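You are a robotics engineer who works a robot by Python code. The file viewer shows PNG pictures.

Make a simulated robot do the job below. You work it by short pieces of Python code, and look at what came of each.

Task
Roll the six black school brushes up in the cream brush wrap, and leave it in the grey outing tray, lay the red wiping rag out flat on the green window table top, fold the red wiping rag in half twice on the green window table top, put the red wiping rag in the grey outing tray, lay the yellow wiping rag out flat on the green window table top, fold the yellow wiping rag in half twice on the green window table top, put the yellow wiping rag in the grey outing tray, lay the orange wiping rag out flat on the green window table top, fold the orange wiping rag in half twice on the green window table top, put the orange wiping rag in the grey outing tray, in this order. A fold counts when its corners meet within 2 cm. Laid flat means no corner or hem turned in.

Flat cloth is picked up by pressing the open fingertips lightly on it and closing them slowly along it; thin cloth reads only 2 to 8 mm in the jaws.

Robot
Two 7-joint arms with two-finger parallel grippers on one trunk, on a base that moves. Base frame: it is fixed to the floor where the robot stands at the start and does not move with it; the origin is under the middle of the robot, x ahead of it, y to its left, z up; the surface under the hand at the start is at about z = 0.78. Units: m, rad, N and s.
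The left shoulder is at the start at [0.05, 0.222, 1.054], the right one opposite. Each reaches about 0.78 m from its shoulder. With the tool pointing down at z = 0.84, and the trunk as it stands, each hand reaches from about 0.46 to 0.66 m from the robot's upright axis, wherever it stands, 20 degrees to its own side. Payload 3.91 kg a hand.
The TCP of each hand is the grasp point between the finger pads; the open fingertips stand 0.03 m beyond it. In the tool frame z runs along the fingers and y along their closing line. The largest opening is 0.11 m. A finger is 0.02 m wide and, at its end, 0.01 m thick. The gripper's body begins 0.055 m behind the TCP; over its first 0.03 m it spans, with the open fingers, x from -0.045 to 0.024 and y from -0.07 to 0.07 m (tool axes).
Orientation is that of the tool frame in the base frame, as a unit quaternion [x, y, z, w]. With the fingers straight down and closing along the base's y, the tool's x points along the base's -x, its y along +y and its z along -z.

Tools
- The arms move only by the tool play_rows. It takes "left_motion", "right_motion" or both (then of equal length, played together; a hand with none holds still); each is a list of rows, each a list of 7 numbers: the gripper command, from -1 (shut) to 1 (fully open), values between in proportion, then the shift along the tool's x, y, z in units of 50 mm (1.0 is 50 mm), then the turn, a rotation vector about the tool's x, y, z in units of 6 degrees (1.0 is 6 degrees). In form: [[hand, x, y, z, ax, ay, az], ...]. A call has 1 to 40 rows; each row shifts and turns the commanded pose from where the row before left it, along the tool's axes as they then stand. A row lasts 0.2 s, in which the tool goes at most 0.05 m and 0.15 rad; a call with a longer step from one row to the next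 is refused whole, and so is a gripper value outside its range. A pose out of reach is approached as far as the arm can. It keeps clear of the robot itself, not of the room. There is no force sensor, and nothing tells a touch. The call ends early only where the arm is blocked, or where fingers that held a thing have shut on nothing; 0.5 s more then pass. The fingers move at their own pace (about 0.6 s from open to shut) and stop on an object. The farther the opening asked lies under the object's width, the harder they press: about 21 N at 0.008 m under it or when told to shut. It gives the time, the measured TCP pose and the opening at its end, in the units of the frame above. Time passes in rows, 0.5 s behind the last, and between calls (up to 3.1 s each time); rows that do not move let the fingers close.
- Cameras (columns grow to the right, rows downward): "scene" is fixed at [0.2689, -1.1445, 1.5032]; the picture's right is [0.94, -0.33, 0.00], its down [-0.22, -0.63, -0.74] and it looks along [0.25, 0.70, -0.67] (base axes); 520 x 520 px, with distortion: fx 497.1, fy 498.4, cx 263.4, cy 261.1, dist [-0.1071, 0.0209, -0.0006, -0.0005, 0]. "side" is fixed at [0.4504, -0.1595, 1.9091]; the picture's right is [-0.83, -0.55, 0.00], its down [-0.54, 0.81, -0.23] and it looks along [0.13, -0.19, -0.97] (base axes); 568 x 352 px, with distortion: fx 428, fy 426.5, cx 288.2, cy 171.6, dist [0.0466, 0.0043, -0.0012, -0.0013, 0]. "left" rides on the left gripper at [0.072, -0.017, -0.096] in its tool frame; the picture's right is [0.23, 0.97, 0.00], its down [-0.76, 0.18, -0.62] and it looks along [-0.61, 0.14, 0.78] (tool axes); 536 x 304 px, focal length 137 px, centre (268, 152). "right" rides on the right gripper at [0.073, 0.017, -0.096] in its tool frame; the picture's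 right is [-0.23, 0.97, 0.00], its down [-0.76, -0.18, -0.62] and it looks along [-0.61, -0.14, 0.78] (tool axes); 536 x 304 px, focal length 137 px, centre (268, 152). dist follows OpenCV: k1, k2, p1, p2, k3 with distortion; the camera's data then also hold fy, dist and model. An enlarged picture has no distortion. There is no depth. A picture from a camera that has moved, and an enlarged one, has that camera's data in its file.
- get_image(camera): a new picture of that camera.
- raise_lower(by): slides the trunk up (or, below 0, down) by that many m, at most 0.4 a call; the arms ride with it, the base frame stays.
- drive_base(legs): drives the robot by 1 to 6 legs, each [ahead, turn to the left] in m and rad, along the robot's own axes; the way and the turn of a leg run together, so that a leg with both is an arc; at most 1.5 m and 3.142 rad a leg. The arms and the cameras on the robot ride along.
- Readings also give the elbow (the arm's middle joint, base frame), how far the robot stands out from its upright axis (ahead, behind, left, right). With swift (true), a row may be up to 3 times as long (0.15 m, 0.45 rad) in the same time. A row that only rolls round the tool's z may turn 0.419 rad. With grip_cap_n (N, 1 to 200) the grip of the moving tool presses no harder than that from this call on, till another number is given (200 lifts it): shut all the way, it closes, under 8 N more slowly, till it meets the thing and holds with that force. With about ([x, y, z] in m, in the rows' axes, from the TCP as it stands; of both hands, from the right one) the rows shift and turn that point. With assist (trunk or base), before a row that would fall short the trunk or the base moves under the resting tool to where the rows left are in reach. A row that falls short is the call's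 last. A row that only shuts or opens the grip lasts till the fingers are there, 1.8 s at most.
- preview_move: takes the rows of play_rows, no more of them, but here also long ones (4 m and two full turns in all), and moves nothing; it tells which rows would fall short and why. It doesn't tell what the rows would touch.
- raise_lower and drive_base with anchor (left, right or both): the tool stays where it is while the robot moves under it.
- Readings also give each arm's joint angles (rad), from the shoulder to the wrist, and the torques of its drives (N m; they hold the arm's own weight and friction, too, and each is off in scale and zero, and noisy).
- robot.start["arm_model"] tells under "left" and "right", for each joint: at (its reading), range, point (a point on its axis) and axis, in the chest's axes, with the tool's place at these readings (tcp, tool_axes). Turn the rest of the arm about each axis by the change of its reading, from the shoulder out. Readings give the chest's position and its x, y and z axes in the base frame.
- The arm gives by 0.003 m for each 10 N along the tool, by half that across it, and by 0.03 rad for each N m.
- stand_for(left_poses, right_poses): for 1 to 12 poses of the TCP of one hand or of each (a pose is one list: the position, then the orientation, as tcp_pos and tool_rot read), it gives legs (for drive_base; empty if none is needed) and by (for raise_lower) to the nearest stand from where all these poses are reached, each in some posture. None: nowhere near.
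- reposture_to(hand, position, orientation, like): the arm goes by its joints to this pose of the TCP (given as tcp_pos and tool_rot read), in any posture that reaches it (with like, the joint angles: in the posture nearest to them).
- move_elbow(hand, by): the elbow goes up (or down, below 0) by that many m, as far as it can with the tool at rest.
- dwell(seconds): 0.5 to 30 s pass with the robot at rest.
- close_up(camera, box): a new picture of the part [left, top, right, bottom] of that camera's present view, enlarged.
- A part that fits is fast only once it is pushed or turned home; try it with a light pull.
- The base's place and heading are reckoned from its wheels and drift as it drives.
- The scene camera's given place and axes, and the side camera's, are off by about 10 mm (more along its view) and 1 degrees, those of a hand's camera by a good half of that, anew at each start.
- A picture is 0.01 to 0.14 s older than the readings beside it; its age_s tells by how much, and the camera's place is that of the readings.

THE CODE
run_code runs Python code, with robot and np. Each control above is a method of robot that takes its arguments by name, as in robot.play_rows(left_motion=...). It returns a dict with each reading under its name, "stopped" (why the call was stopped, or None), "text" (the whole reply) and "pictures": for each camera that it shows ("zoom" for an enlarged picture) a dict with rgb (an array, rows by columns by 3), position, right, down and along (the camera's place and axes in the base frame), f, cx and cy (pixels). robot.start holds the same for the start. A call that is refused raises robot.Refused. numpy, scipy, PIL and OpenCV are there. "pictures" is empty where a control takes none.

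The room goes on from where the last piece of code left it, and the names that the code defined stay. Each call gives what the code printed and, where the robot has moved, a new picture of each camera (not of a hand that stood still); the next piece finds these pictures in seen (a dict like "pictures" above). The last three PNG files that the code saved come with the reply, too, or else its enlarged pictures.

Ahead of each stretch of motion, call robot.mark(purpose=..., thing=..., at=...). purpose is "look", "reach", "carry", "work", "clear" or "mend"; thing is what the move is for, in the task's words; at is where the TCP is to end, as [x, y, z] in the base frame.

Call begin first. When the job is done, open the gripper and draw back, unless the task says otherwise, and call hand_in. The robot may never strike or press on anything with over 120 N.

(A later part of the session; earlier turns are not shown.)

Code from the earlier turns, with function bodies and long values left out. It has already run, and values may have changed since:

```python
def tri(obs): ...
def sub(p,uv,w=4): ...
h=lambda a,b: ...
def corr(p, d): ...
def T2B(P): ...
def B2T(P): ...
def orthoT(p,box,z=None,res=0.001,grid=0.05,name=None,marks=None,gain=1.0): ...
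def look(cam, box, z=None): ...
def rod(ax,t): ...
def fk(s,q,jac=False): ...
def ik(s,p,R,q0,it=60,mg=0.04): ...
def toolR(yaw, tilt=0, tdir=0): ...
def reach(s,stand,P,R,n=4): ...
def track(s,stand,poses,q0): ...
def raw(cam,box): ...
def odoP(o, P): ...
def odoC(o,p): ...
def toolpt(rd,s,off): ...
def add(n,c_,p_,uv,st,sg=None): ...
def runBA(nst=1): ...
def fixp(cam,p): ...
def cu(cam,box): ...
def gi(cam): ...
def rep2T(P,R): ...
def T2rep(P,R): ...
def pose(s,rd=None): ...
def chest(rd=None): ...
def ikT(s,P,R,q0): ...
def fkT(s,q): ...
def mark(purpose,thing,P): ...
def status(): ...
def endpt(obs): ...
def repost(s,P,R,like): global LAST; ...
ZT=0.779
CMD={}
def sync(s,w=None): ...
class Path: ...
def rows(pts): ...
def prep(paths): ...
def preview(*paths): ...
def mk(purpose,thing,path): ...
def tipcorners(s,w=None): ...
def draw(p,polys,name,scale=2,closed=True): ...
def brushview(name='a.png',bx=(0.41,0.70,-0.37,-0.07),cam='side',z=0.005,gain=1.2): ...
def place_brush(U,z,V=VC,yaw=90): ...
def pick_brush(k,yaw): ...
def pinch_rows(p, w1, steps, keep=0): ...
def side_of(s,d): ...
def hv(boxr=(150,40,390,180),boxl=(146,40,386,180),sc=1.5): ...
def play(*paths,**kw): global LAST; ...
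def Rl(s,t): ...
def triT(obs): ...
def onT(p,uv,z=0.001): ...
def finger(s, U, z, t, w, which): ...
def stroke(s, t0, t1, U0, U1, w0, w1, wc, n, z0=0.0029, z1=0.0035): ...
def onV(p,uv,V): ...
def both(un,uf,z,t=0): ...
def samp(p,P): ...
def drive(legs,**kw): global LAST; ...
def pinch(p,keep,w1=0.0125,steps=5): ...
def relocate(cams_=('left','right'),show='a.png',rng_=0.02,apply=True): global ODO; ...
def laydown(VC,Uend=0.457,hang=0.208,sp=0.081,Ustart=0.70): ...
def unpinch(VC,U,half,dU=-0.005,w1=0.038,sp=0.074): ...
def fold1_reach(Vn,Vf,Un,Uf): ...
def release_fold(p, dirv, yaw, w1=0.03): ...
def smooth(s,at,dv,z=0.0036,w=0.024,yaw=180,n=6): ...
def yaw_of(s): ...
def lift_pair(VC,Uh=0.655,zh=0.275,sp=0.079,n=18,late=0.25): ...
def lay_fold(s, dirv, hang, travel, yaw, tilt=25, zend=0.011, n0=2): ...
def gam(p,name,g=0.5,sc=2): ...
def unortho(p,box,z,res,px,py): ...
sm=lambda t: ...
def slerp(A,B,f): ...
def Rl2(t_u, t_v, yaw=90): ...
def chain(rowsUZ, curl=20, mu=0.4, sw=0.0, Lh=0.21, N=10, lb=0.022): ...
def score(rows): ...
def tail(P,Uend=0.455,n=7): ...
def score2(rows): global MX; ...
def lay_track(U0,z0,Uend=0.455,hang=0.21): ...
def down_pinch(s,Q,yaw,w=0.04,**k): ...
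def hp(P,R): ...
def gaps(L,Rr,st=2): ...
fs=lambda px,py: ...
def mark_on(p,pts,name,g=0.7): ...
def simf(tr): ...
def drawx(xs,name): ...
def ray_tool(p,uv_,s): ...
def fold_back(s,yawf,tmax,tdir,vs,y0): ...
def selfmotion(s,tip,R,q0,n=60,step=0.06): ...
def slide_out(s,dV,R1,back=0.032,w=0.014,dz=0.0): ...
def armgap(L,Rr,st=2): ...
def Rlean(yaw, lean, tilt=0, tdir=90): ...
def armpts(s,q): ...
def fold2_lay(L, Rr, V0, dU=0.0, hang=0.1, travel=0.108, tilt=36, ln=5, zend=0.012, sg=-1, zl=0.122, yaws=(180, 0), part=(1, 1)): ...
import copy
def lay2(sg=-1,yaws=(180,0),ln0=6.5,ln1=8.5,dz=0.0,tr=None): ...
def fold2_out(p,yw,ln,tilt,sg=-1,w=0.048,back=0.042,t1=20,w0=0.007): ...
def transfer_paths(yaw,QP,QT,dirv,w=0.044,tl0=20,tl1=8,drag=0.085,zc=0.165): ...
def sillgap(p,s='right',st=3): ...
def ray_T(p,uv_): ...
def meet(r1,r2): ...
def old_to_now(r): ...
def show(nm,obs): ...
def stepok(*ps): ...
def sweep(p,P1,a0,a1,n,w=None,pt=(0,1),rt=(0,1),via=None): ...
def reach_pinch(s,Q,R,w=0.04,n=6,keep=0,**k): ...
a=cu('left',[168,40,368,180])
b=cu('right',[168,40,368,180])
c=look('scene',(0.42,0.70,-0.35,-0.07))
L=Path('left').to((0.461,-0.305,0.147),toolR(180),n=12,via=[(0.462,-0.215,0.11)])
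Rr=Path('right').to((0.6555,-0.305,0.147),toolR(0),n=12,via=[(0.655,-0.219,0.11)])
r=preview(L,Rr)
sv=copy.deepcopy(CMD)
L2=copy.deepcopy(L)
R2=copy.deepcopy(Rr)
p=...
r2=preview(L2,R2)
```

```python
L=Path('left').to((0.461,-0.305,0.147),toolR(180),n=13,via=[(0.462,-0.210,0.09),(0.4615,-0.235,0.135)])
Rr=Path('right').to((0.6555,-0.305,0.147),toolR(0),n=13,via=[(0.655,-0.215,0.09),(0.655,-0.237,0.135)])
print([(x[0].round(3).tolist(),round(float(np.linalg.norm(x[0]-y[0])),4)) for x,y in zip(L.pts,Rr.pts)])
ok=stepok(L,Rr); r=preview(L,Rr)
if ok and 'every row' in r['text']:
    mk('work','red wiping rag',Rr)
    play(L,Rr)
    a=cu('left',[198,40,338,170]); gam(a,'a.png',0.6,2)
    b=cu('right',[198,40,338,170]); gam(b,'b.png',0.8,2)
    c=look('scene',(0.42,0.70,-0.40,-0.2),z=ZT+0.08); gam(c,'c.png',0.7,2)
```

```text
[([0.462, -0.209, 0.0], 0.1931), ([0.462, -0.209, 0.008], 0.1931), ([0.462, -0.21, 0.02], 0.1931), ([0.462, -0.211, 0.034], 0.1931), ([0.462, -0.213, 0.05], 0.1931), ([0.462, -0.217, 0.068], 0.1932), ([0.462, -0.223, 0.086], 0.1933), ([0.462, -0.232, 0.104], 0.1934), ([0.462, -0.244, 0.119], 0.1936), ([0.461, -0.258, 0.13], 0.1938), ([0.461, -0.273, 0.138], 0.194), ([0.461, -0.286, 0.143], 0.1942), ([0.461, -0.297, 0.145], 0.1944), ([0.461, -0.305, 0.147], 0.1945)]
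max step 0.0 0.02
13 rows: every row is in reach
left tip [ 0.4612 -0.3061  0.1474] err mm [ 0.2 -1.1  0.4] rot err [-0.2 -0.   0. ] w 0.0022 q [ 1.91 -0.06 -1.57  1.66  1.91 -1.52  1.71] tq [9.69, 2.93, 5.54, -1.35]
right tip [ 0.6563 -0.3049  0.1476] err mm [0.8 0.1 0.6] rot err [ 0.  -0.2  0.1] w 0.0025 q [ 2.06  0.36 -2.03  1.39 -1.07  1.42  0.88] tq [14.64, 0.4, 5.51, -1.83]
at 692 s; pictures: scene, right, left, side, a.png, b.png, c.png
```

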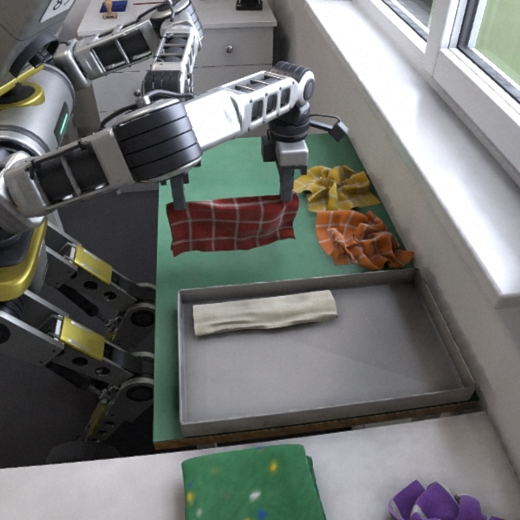

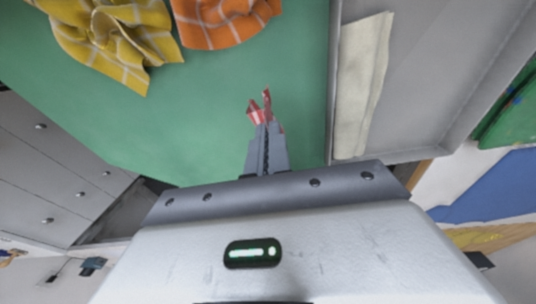

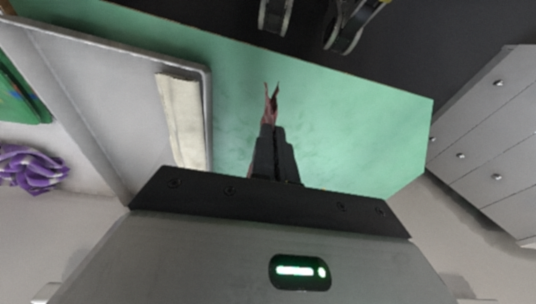

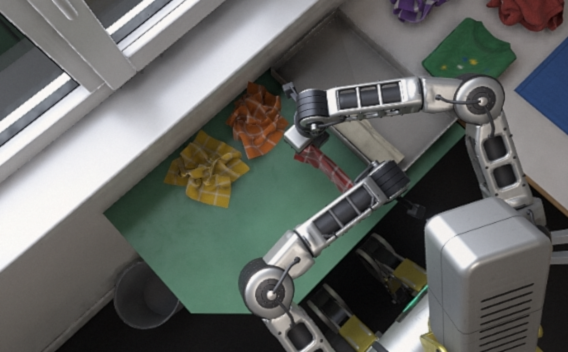

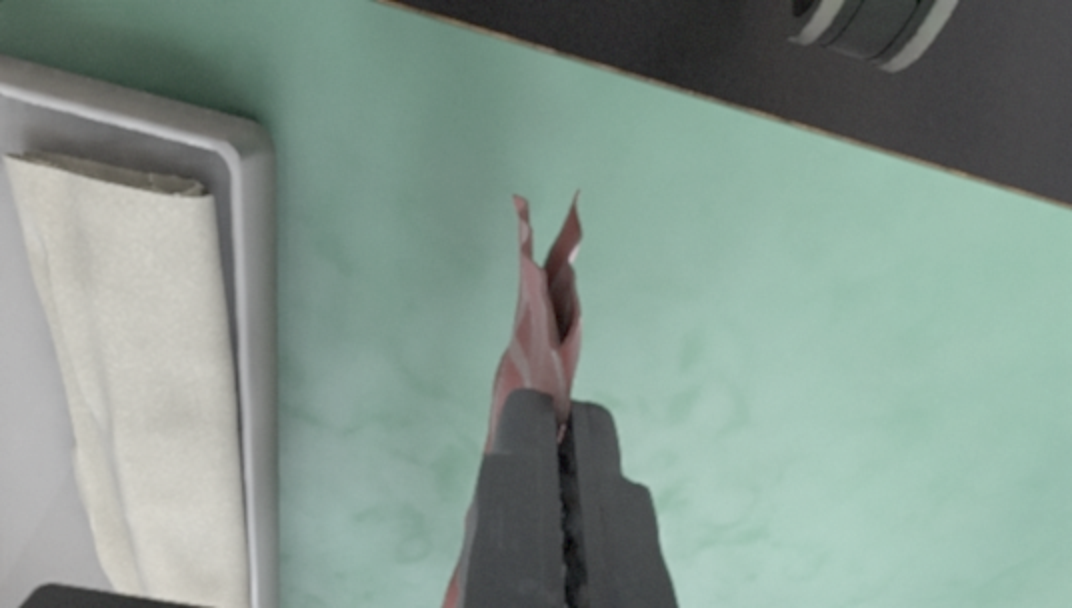

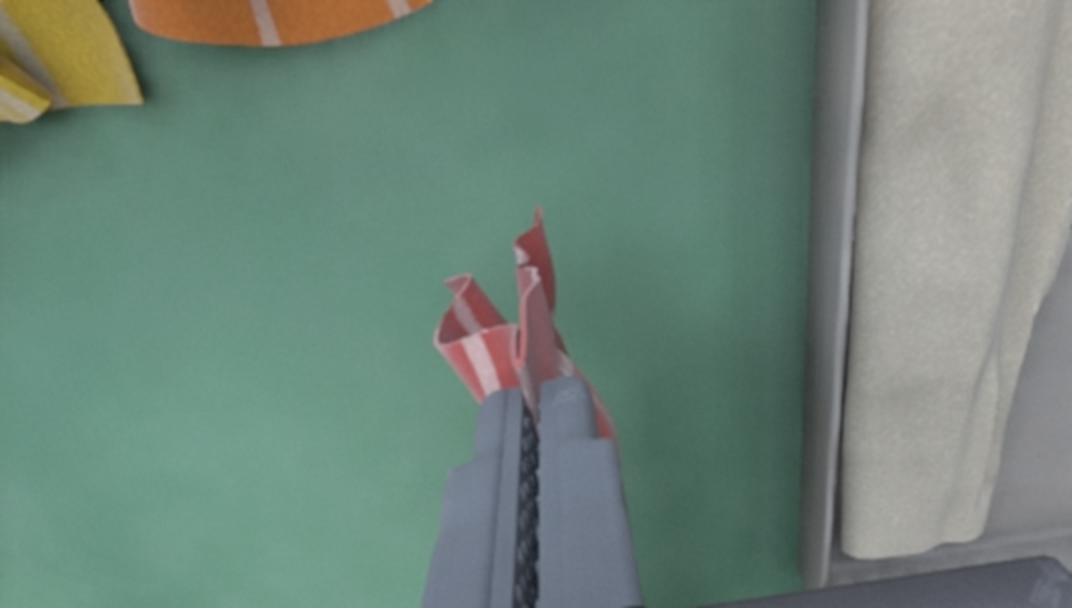

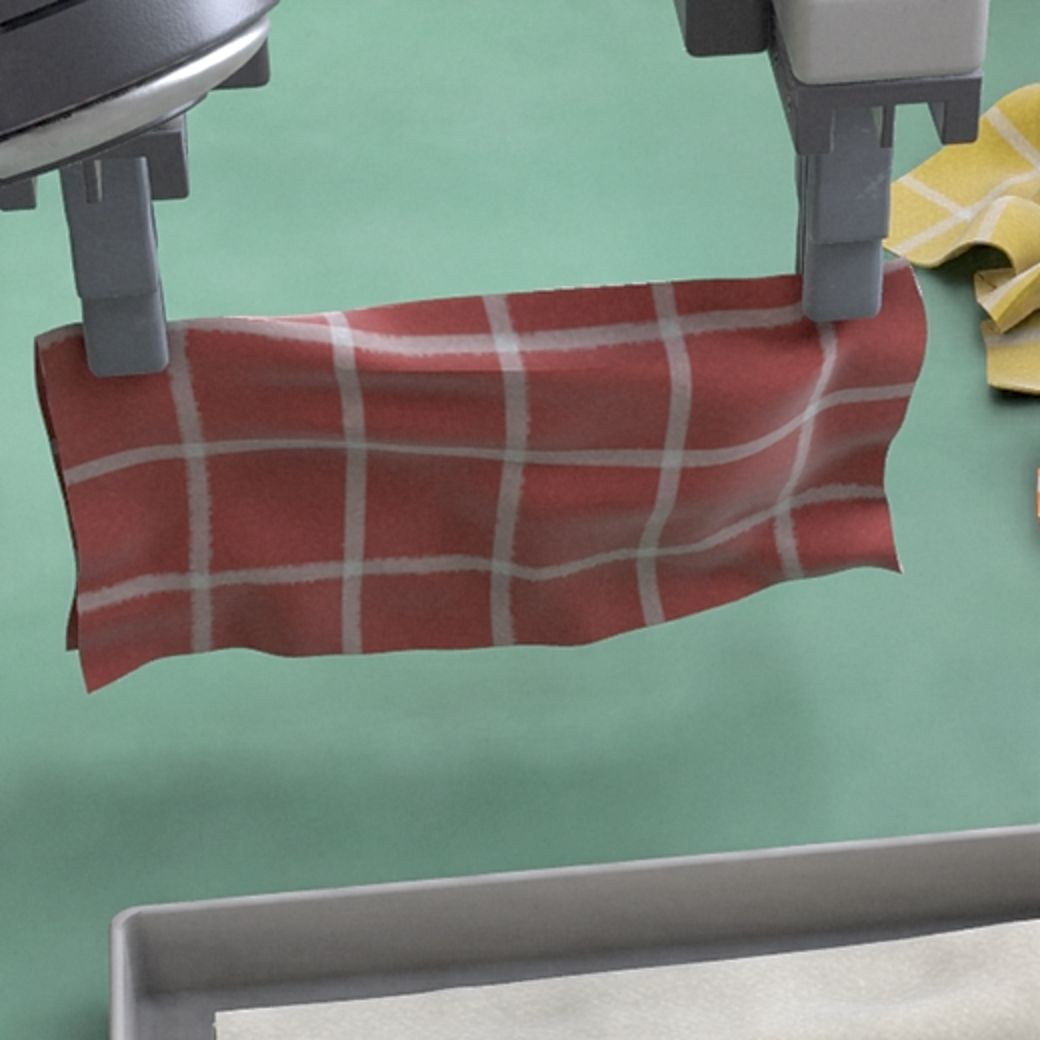

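```python
TR1=[(0.0,0.127,0),(0.006,0.117,0),(0.02,0.109,0),(0.036,0.102,2),(0.052,0.094,5),(0.066,0.085,8),(0.079,0.075,11),(0.091,0.065,14),(0.103,0.054,17),(0.114,0.043,20),(0.125,0.031,22),(0.135,0.02,24),(0.142,0.013,25),(0.145,0.011,25)]
def lay1(V0,tr=TR1,pre=None):
    out=[]
    for s,yw in (('left',180),('right',0)):
        p=Path(s); P0=p.end[0]
        if pre: p.to((P0[0],V0,0.137),toolR(yw),n=pre)
        for dv,z,t in tr: p.add(np.array([P0[0],V0+dv,z]),toolR(yw,t,-90),0)
        out.append(p)
    return out
L,Rr=lay1(-0.328,pre=3)
ok=stepok(L,Rr); r=preview(L,Rr); print(r['text'][:100]); armgap(L,Rr,3)
if ok and 'every row' in r['text']:
    mk('work','red wiping rag',Rr)
    play(L,Rr)
    a=cu('left',[128,40,338,180]); gam(a,'a.png',0.6,2)
    b=cu('right',[198,40,408,180]); gam(b,'b.png',0.8,2)
    c=look('scene',(0.42,0.70,-0.34,-0.16)); gam(c,'c.png',0.7,2)
```

```text
max step 0.052 0.019
17 rows: every row is in reach
every row is in reach
(0, 64, (0.37)) (3, 60, (0.36)) (6, 65, (0.33)) (9, 77, (0.3)) (12, 80, (0.28)) (15, 74, (0.24)) (17, 73, (0.22))
[ 1.56  0.69 -1.82  2.25  1.4  -0.95  1.58] [ 1.65 -0.36 -2.14  0.67 -1.29  1.63  0.97]
left tip [ 0.4607 -0.1836  0.0115] err mm [-0.3 -0.6  0.5] rot err [-0.1  0.   0.1] w 0.0022 q [ 1.6   0.69 -1.82  2.26  1.44 -0.94  1.58] tq [8.61, -0.54, 4.81, 0.64]
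right tip [ 0.6563 -0.1832  0.0113] err mm [ 0.8 -0.2  0.3] rot err [-0.2 -0.   0.3] w 0.0022 q [ 1.66 -0.35 -2.1   0.67 -1.32  1.66  0.96] tq [14.74, 1.21, 2.59, -2.08]
at 696 s; pictures: scene, right, left, side, a.png, b.png, c.png
```

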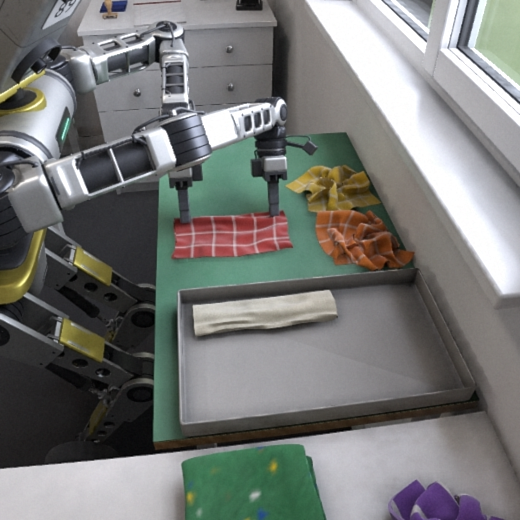

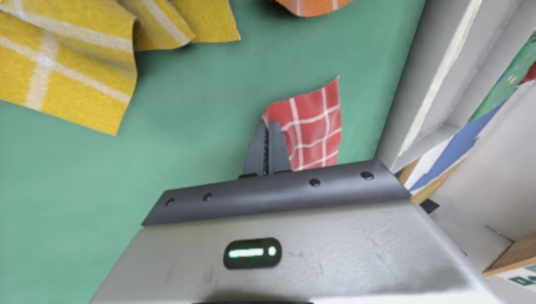

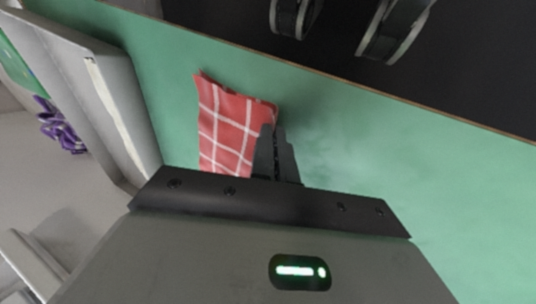

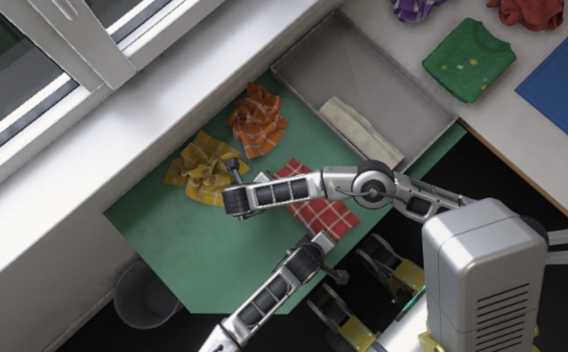

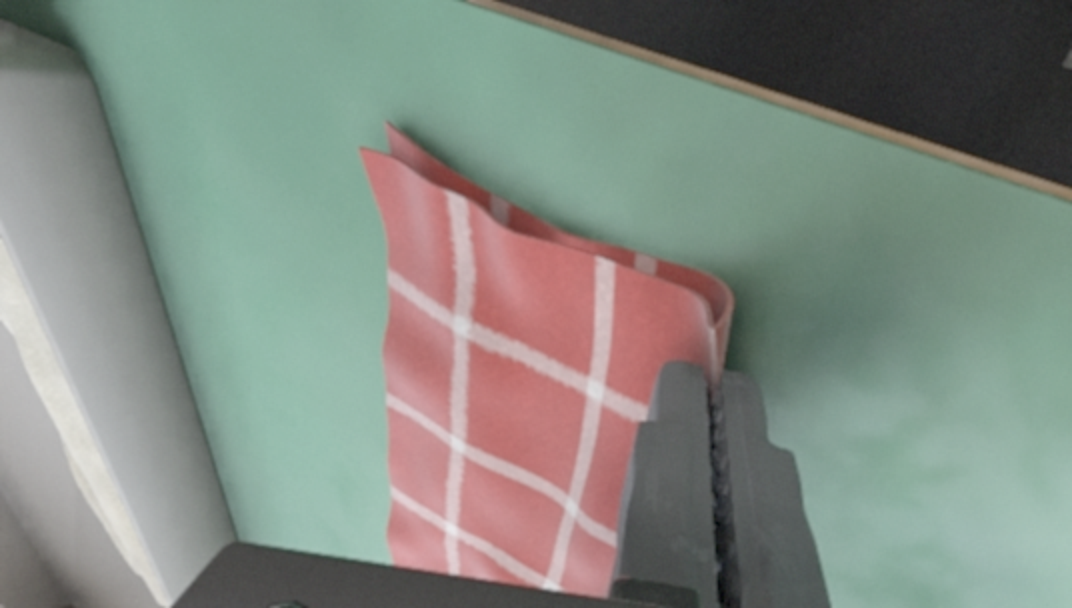

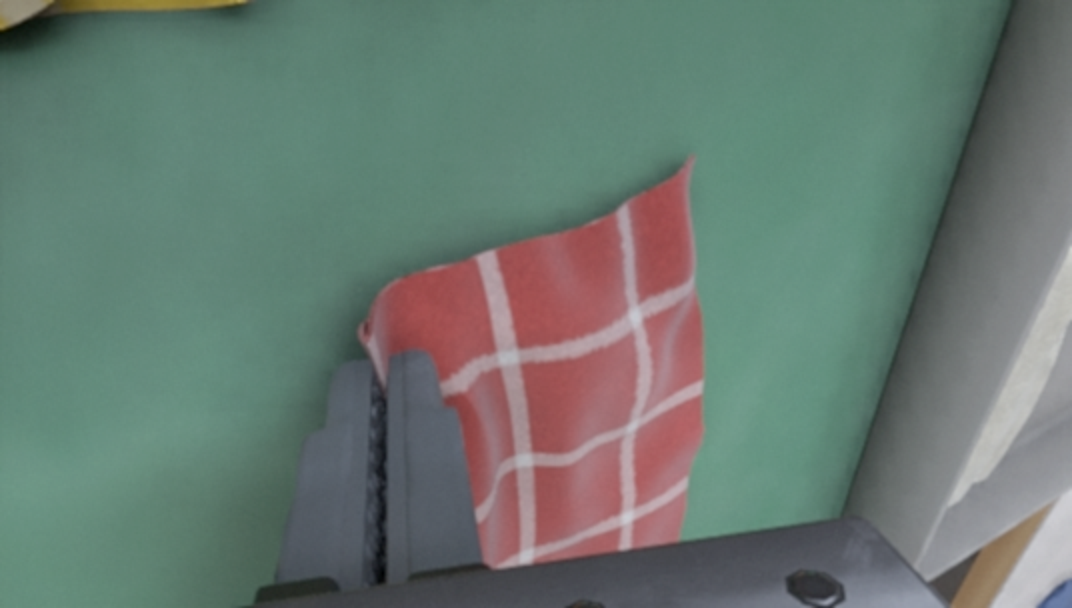

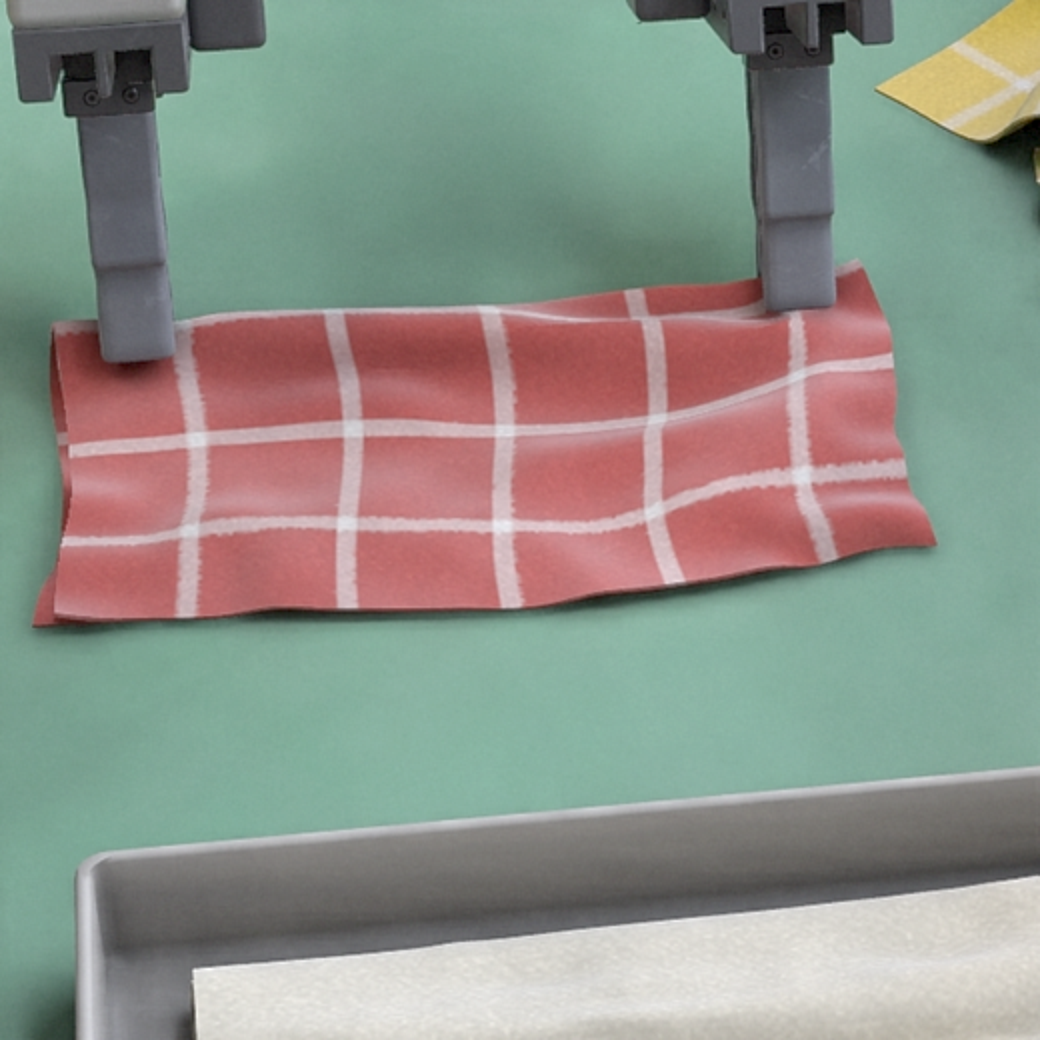

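```python
b=cu('right',[255,65,355,135]); gam(b,'b.png',0.7,2)
c=look('scene',(0.62,0.70,-0.32,-0.22)); gam(c,'c.png',0.6,2)
d=look('side',(0.62,0.70,-0.32,-0.22)); gam(d,'d.png',0.6,2)
```

```text
at 696 s; pictures: b.png, c.png, d.png
```

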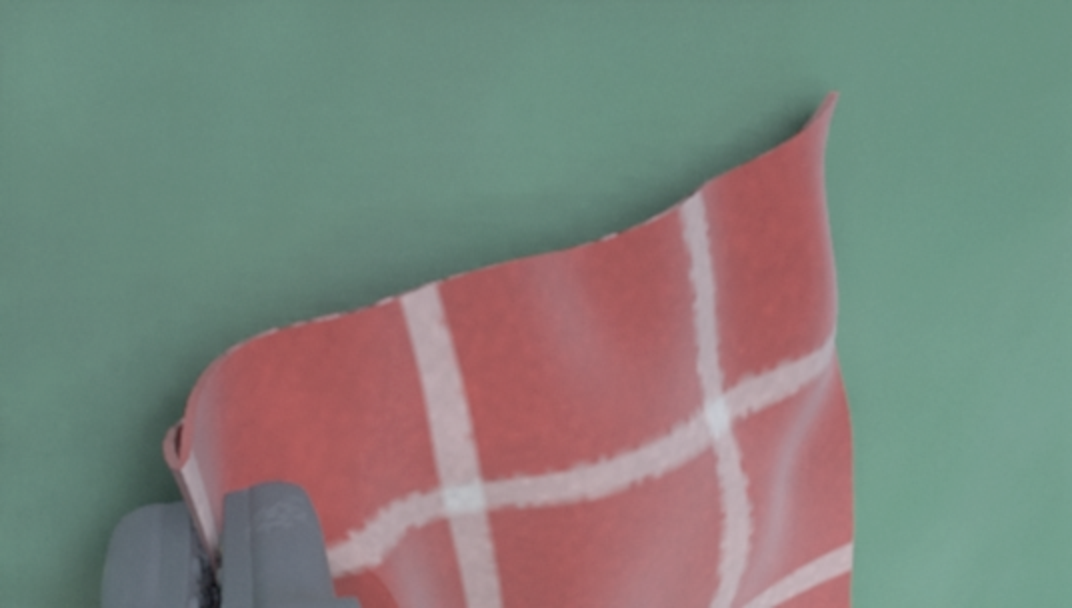

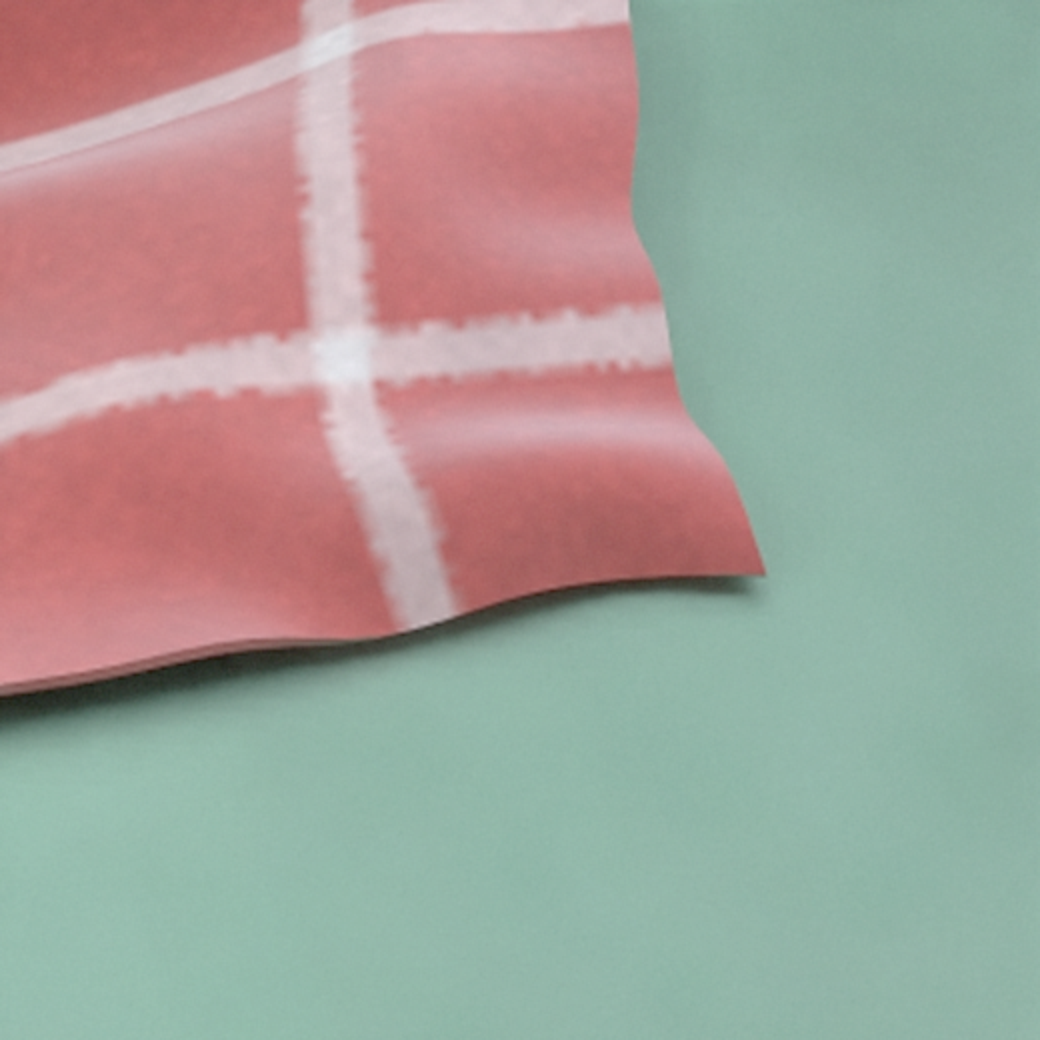

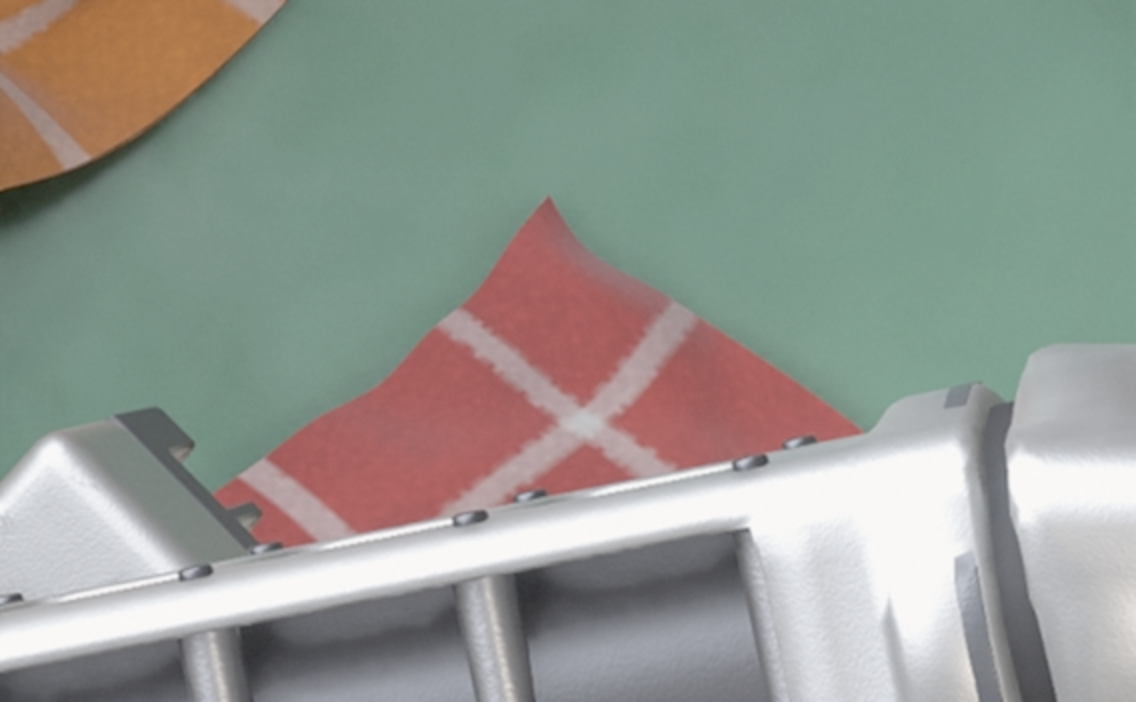

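```python
bb=cu('right',[198,40,338,170])
def tool_pt(p,uv,s,depths):
    P,R,_=CMD[s]
    o,d=ray_T(p,uv)
    return o,d
o=ray_T(bb,h(540,207)); print(o)
P,R,_=CMD['right']
cam=B2T(np.array(bb['position']))-np.array([0,0,ZT]); print(cam, R.T@(cam-P))
def tp(p,uv,s,deps):
    P,R,_=CMD[s]
    cam=B2T(np.array(p['position']))-np.array([0,0,ZT]); X=onT(p,uv,0.0)
    c=R.T@(cam-P); d=R.T@(X-cam)
    return [ (c+d*(z-c[2])/d[2]).round(4) for z in deps]
for nm,uv in (('FT',(540,207)),('FB',(447,283)),('FBk',(465,277)),('bulge',(437,340)),('topk',(530,268))):
    print(nm,tp(bb,h(*uv),'right',(0.05,0.08,0.10,0.11)))
print(triT([(b,h(836,94)),(c,h(765,573)),(d,h(548,197))]))
print(onT(c,h(250,650),0.003),onT(c,h(0,695),0.003))
```

```text
(array([ 0.729 , -0.141 ,  0.1377]), array([-0.2076, -0.3735, -0.9041]))
[ 0.729  -0.141   0.1377] [ 0.0735  0.0155 -0.1326]
FT [array([0.0348, 0.0074, 0.05  ]), array([0.0284, 0.006 , 0.08  ]), array([0.0241, 0.0051, 0.1   ]), array([0.022 , 0.0047, 0.11  ])]
FB [array([ 0.0214, -0.0222,  0.05  ]), array([ 0.0128, -0.0284,  0.08  ]), array([ 0.0071, -0.0326,  0.1   ]), array([ 0.0043, -0.0346,  0.11  ])]
FBk [array([ 0.0219, -0.0168,  0.05  ]), array([ 0.0134, -0.0222,  0.08  ]), array([ 0.0077, -0.0257,  0.1   ]), array([ 0.0049, -0.0275,  0.11  ])]
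bulge [array([ 0.0062, -0.0302,  0.05  ]), array([-0.0049, -0.0377,  0.08  ]), array([-0.0123, -0.0427,  0.1   ]), array([-0.016 , -0.0452,  0.11  ])]
topk [array([0.0203, 0.0014, 0.05  ]), array([ 0.0115, -0.001 ,  0.08  ]), array([ 0.0057, -0.0025,  0.1   ]), array([ 0.0028, -0.0033,  0.11  ])]
(array([ 0.681 , -0.2857,  0.0033]), array([0.0007, 0.0006, 0.0009]))
[ 0.6335 -0.2907  0.003 ] [ 0.6105 -0.2939  0.003 ]
at 696 s; pictures: 1228_zoom.png
```

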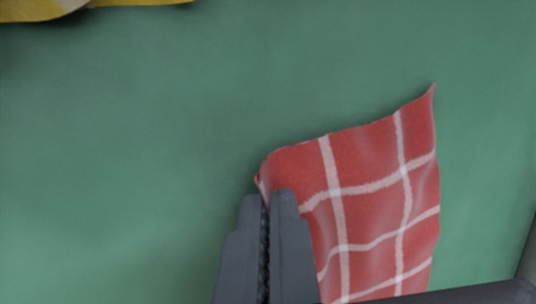

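```python
L=Path('left');Rr=Path('right')
for p,yw in ((L,180),(Rr,0)):
    P0=p.end[0]
    for dv,z,t in [(-0.001,0.022,24),(-0.005,0.04,22),(-0.012,0.056,20),(-0.02,0.068,20),(-0.026,0.075,20)]:
        p.add(np.array([P0[0],P0[1]+dv,z]),toolR(yw,t,-90),0)
ok=stepok(L,Rr); r=preview(L,Rr); print(r['text'][:100])
if ok and 'every row' in r['text']:
    mk('look','red wiping rag',Rr)
    play(L,Rr)
    a=cu('left',[188,60,318,160]); gam(a,'a.png',0.6,2)
    b=cu('right',[218,60,348,160]); gam(b,'b.png',0.8,2)
    c=look('scene',(0.42,0.70,-0.34,-0.16)); gam(c,'c.png',0.7,2)
```

```text
max step 0.035 0.019
5 rows: every row is in reach
every row is in reach
left tip [ 0.461  -0.2091  0.0755] err mm [ 0.  -0.1  0.5] rot err [-0.1  0.1  0. ] w 0.0022 q [ 1.74  0.53 -1.7   2.2   1.63 -1.1   1.66] tq [9.45, 0.59, 5.17, -0.08]
right tip [ 0.6558 -0.2086  0.0761] err mm [0.3 0.4 1.1] rot err [-0.2  0.1  0.4] w 0.0022 q [ 1.82 -0.15 -2.01  0.96 -1.27  1.64  1.01] tq [14.84, 1.42, 3.9, -2.33]
at 698 s; pictures: scene, right, left, side, a.png, b.png, c.png
```

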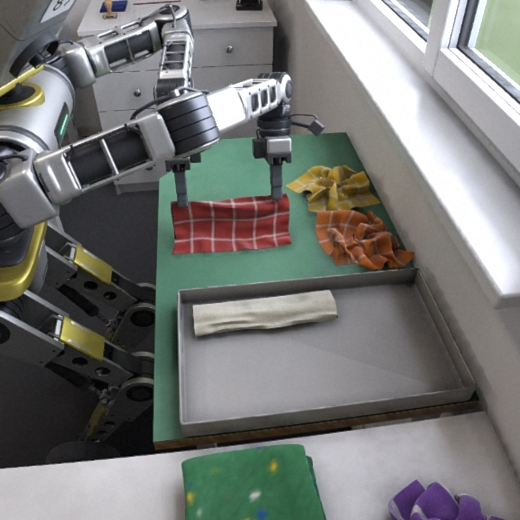

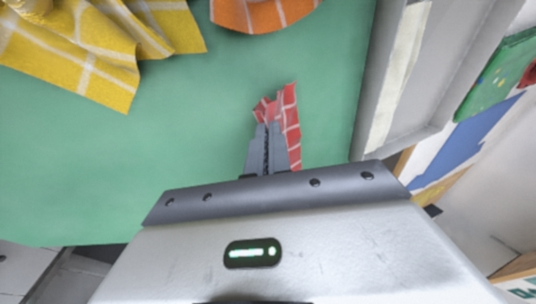

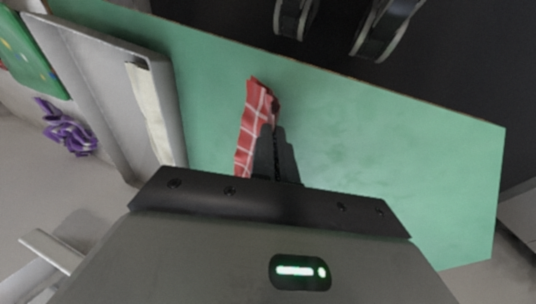

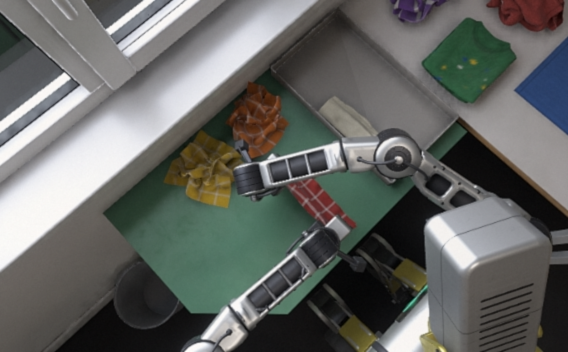

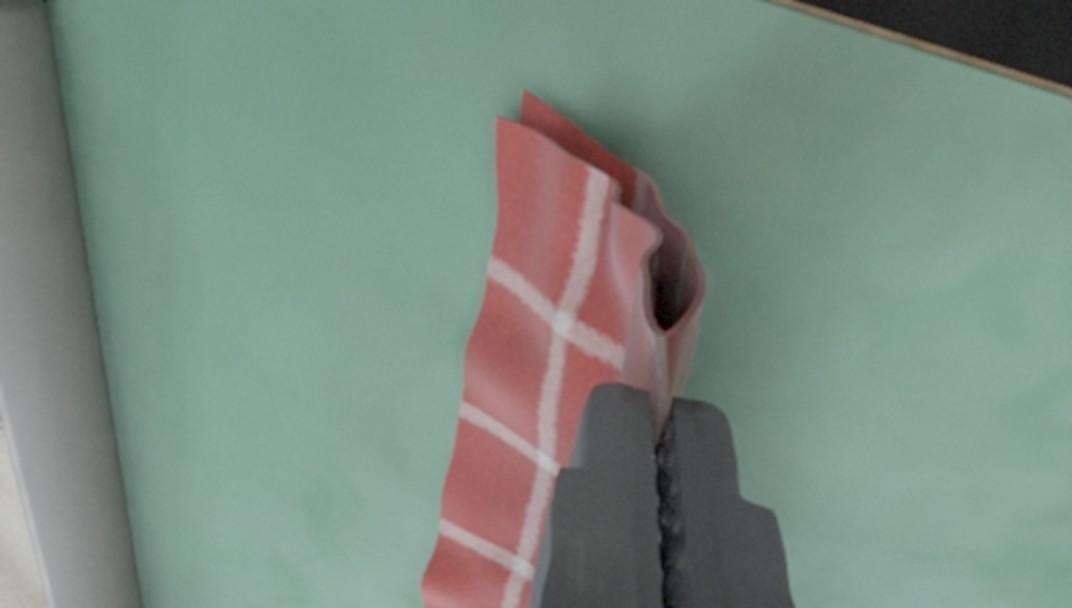

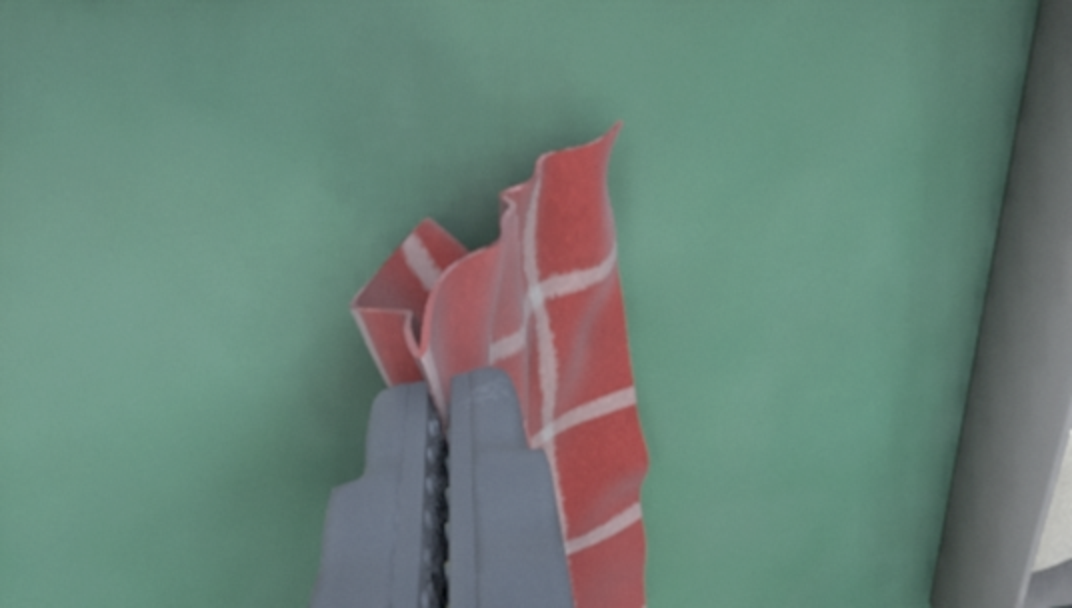

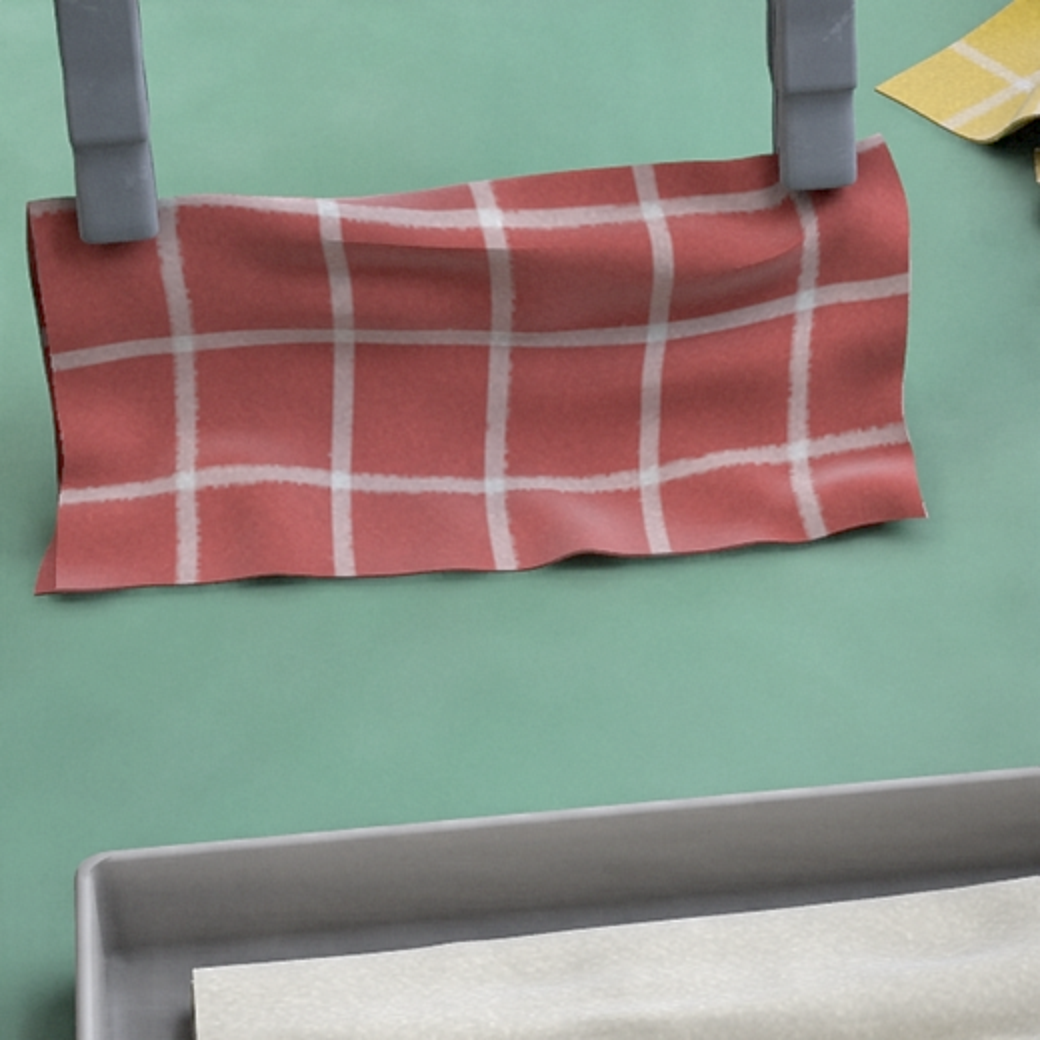

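```python
L=Path('left'); sweep(L,(0.461,-0.30,0.145),(180,20,-90),(180,0,-90),9,via=(0.461,-0.235,0.125))
Rr=Path('right')
for i,(P,R,w) in enumerate(L.pts[1:]):
    f=sm((i+1)/9)
    Rk=slerp(toolR(0,20,-90),toolR(0,20,0),f)
    Rr.add(np.array([0.6555+0.003*f,P[1],P[2]]),Rk,0)
ok=stepok(L,Rr); r=preview(L,Rr); print(r['text'][:100]); armgap(L,Rr,2)
```

```text
max step 0.082 0.02
9 rows: every row is in reach
every row is in reach
(0, 80, (0.29)) (2, 75, (0.3)) (4, 62, (0.34)) (6, 42, (0.37)) (8, 24, (0.38)) (9, 21, (0.37))
[ 1.95 -0.04 -1.61  1.69  1.95 -1.48  1.69] [ 2.08  0.49 -1.96  1.75 -1.48  1.24  1.22]
at 698 s; pictures: scene, side
```

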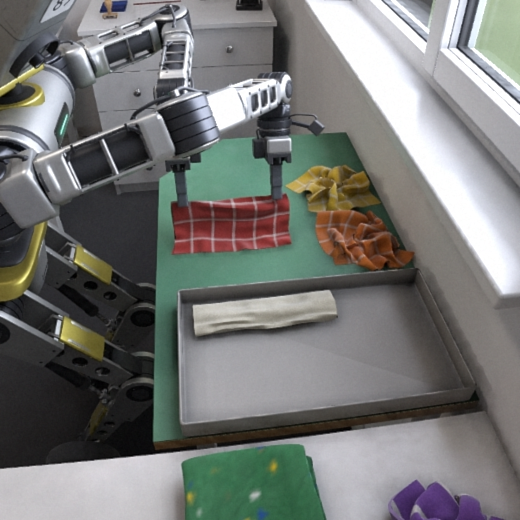

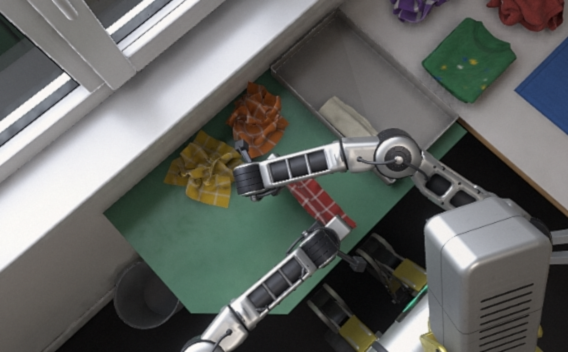

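```python
n=8
L=Path('left');Rr=Path('right')
P0=CMD['left'][0]
for i in range(n):
    f=sm((i+1)/n)
    V=(1-f)**2*P0[1]+2*f*(1-f)*(-0.235)+f*f*(-0.245); z=(1-f)**2*P0[2]+2*f*(1-f)*0.11+f*f*0.14
    L.add(np.array([0.461+0.001*f,V,z]),slerp(toolR(180,20,-90),toolR(180,6,0),f),0)
    Rr.add(np.array([0.6555+0.003*f,V,z]),slerp(toolR(0,20,-90),toolR(0,20,0),f),0)
ok=stepok(L,Rr); r=preview(L,Rr); print(r['text'][:100]); g=armgap(L,Rr,2); print(g)
```

```text
max step 0.09 0.015
8 rows: every row is in reach
every row is in reach
(0, 80, (0.29)) (2, 78, (0.3)) (4, 68, (0.34)) (6, 53, (0.36)) (8, 45, (0.37))
[ 1.99  0.14 -1.63  1.94  1.85 -1.45  1.77] [ 2.05  0.32 -1.94  1.65 -1.46  1.24  1.3 ]
(array([ 1.9855,  0.1359, -1.6292,  1.9431,  1.8529, -1.4465,  1.7723]), array([ 2.0548,  0.3229, -1.9427,  1.654 , -1.4648,  1.2375,  1.2967]))
at 698 s; pictures: scene, side
```

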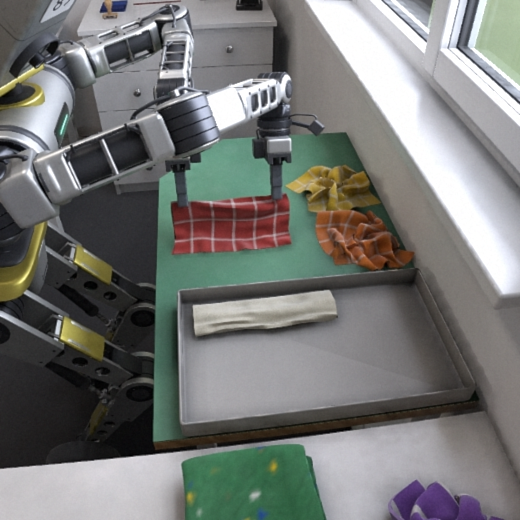

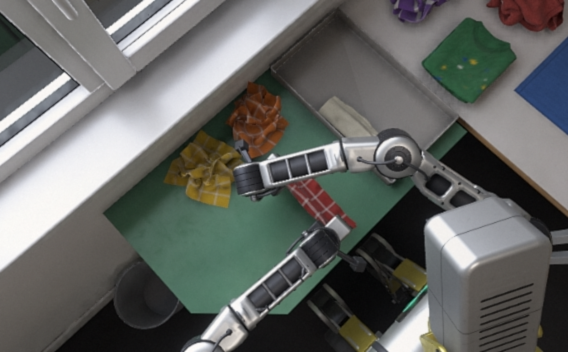

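```python
mk('mend','red wiping rag',Rr)
play(L,Rr)
a=cu('left',[198,40,338,170]); gam(a,'a.png',0.6,2)
b=cu('right',[208,70,328,170]); gam(b,'b.png',0.8,2)
c=look('scene',(0.42,0.70,-0.34,-0.16),z=ZT+0.08); gam(c,'c.png',0.7,2)
```

```text
left tip [ 0.4616 -0.2457  0.1401] err mm [-0.4 -0.7  0.1] rot err [-0.1  0.1  0.5] w 0.0022 q [ 1.98  0.13 -1.62  1.94  1.85 -1.45  1.78] tq [9.86, 1.36, 4.86, -1.93]
right tip [ 0.6586 -0.2443  0.1407] err mm [0.1 0.7 0.7] rot err [-0.3  0.1  0.3] w 0.0022 q [ 2.05  0.32 -1.93  1.65 -1.47  1.25  1.29] tq [12.99, 0.58, 5.98, -2.43]
at 700 s; pictures: scene, right, left, side, a.png, b.png, c.png
```

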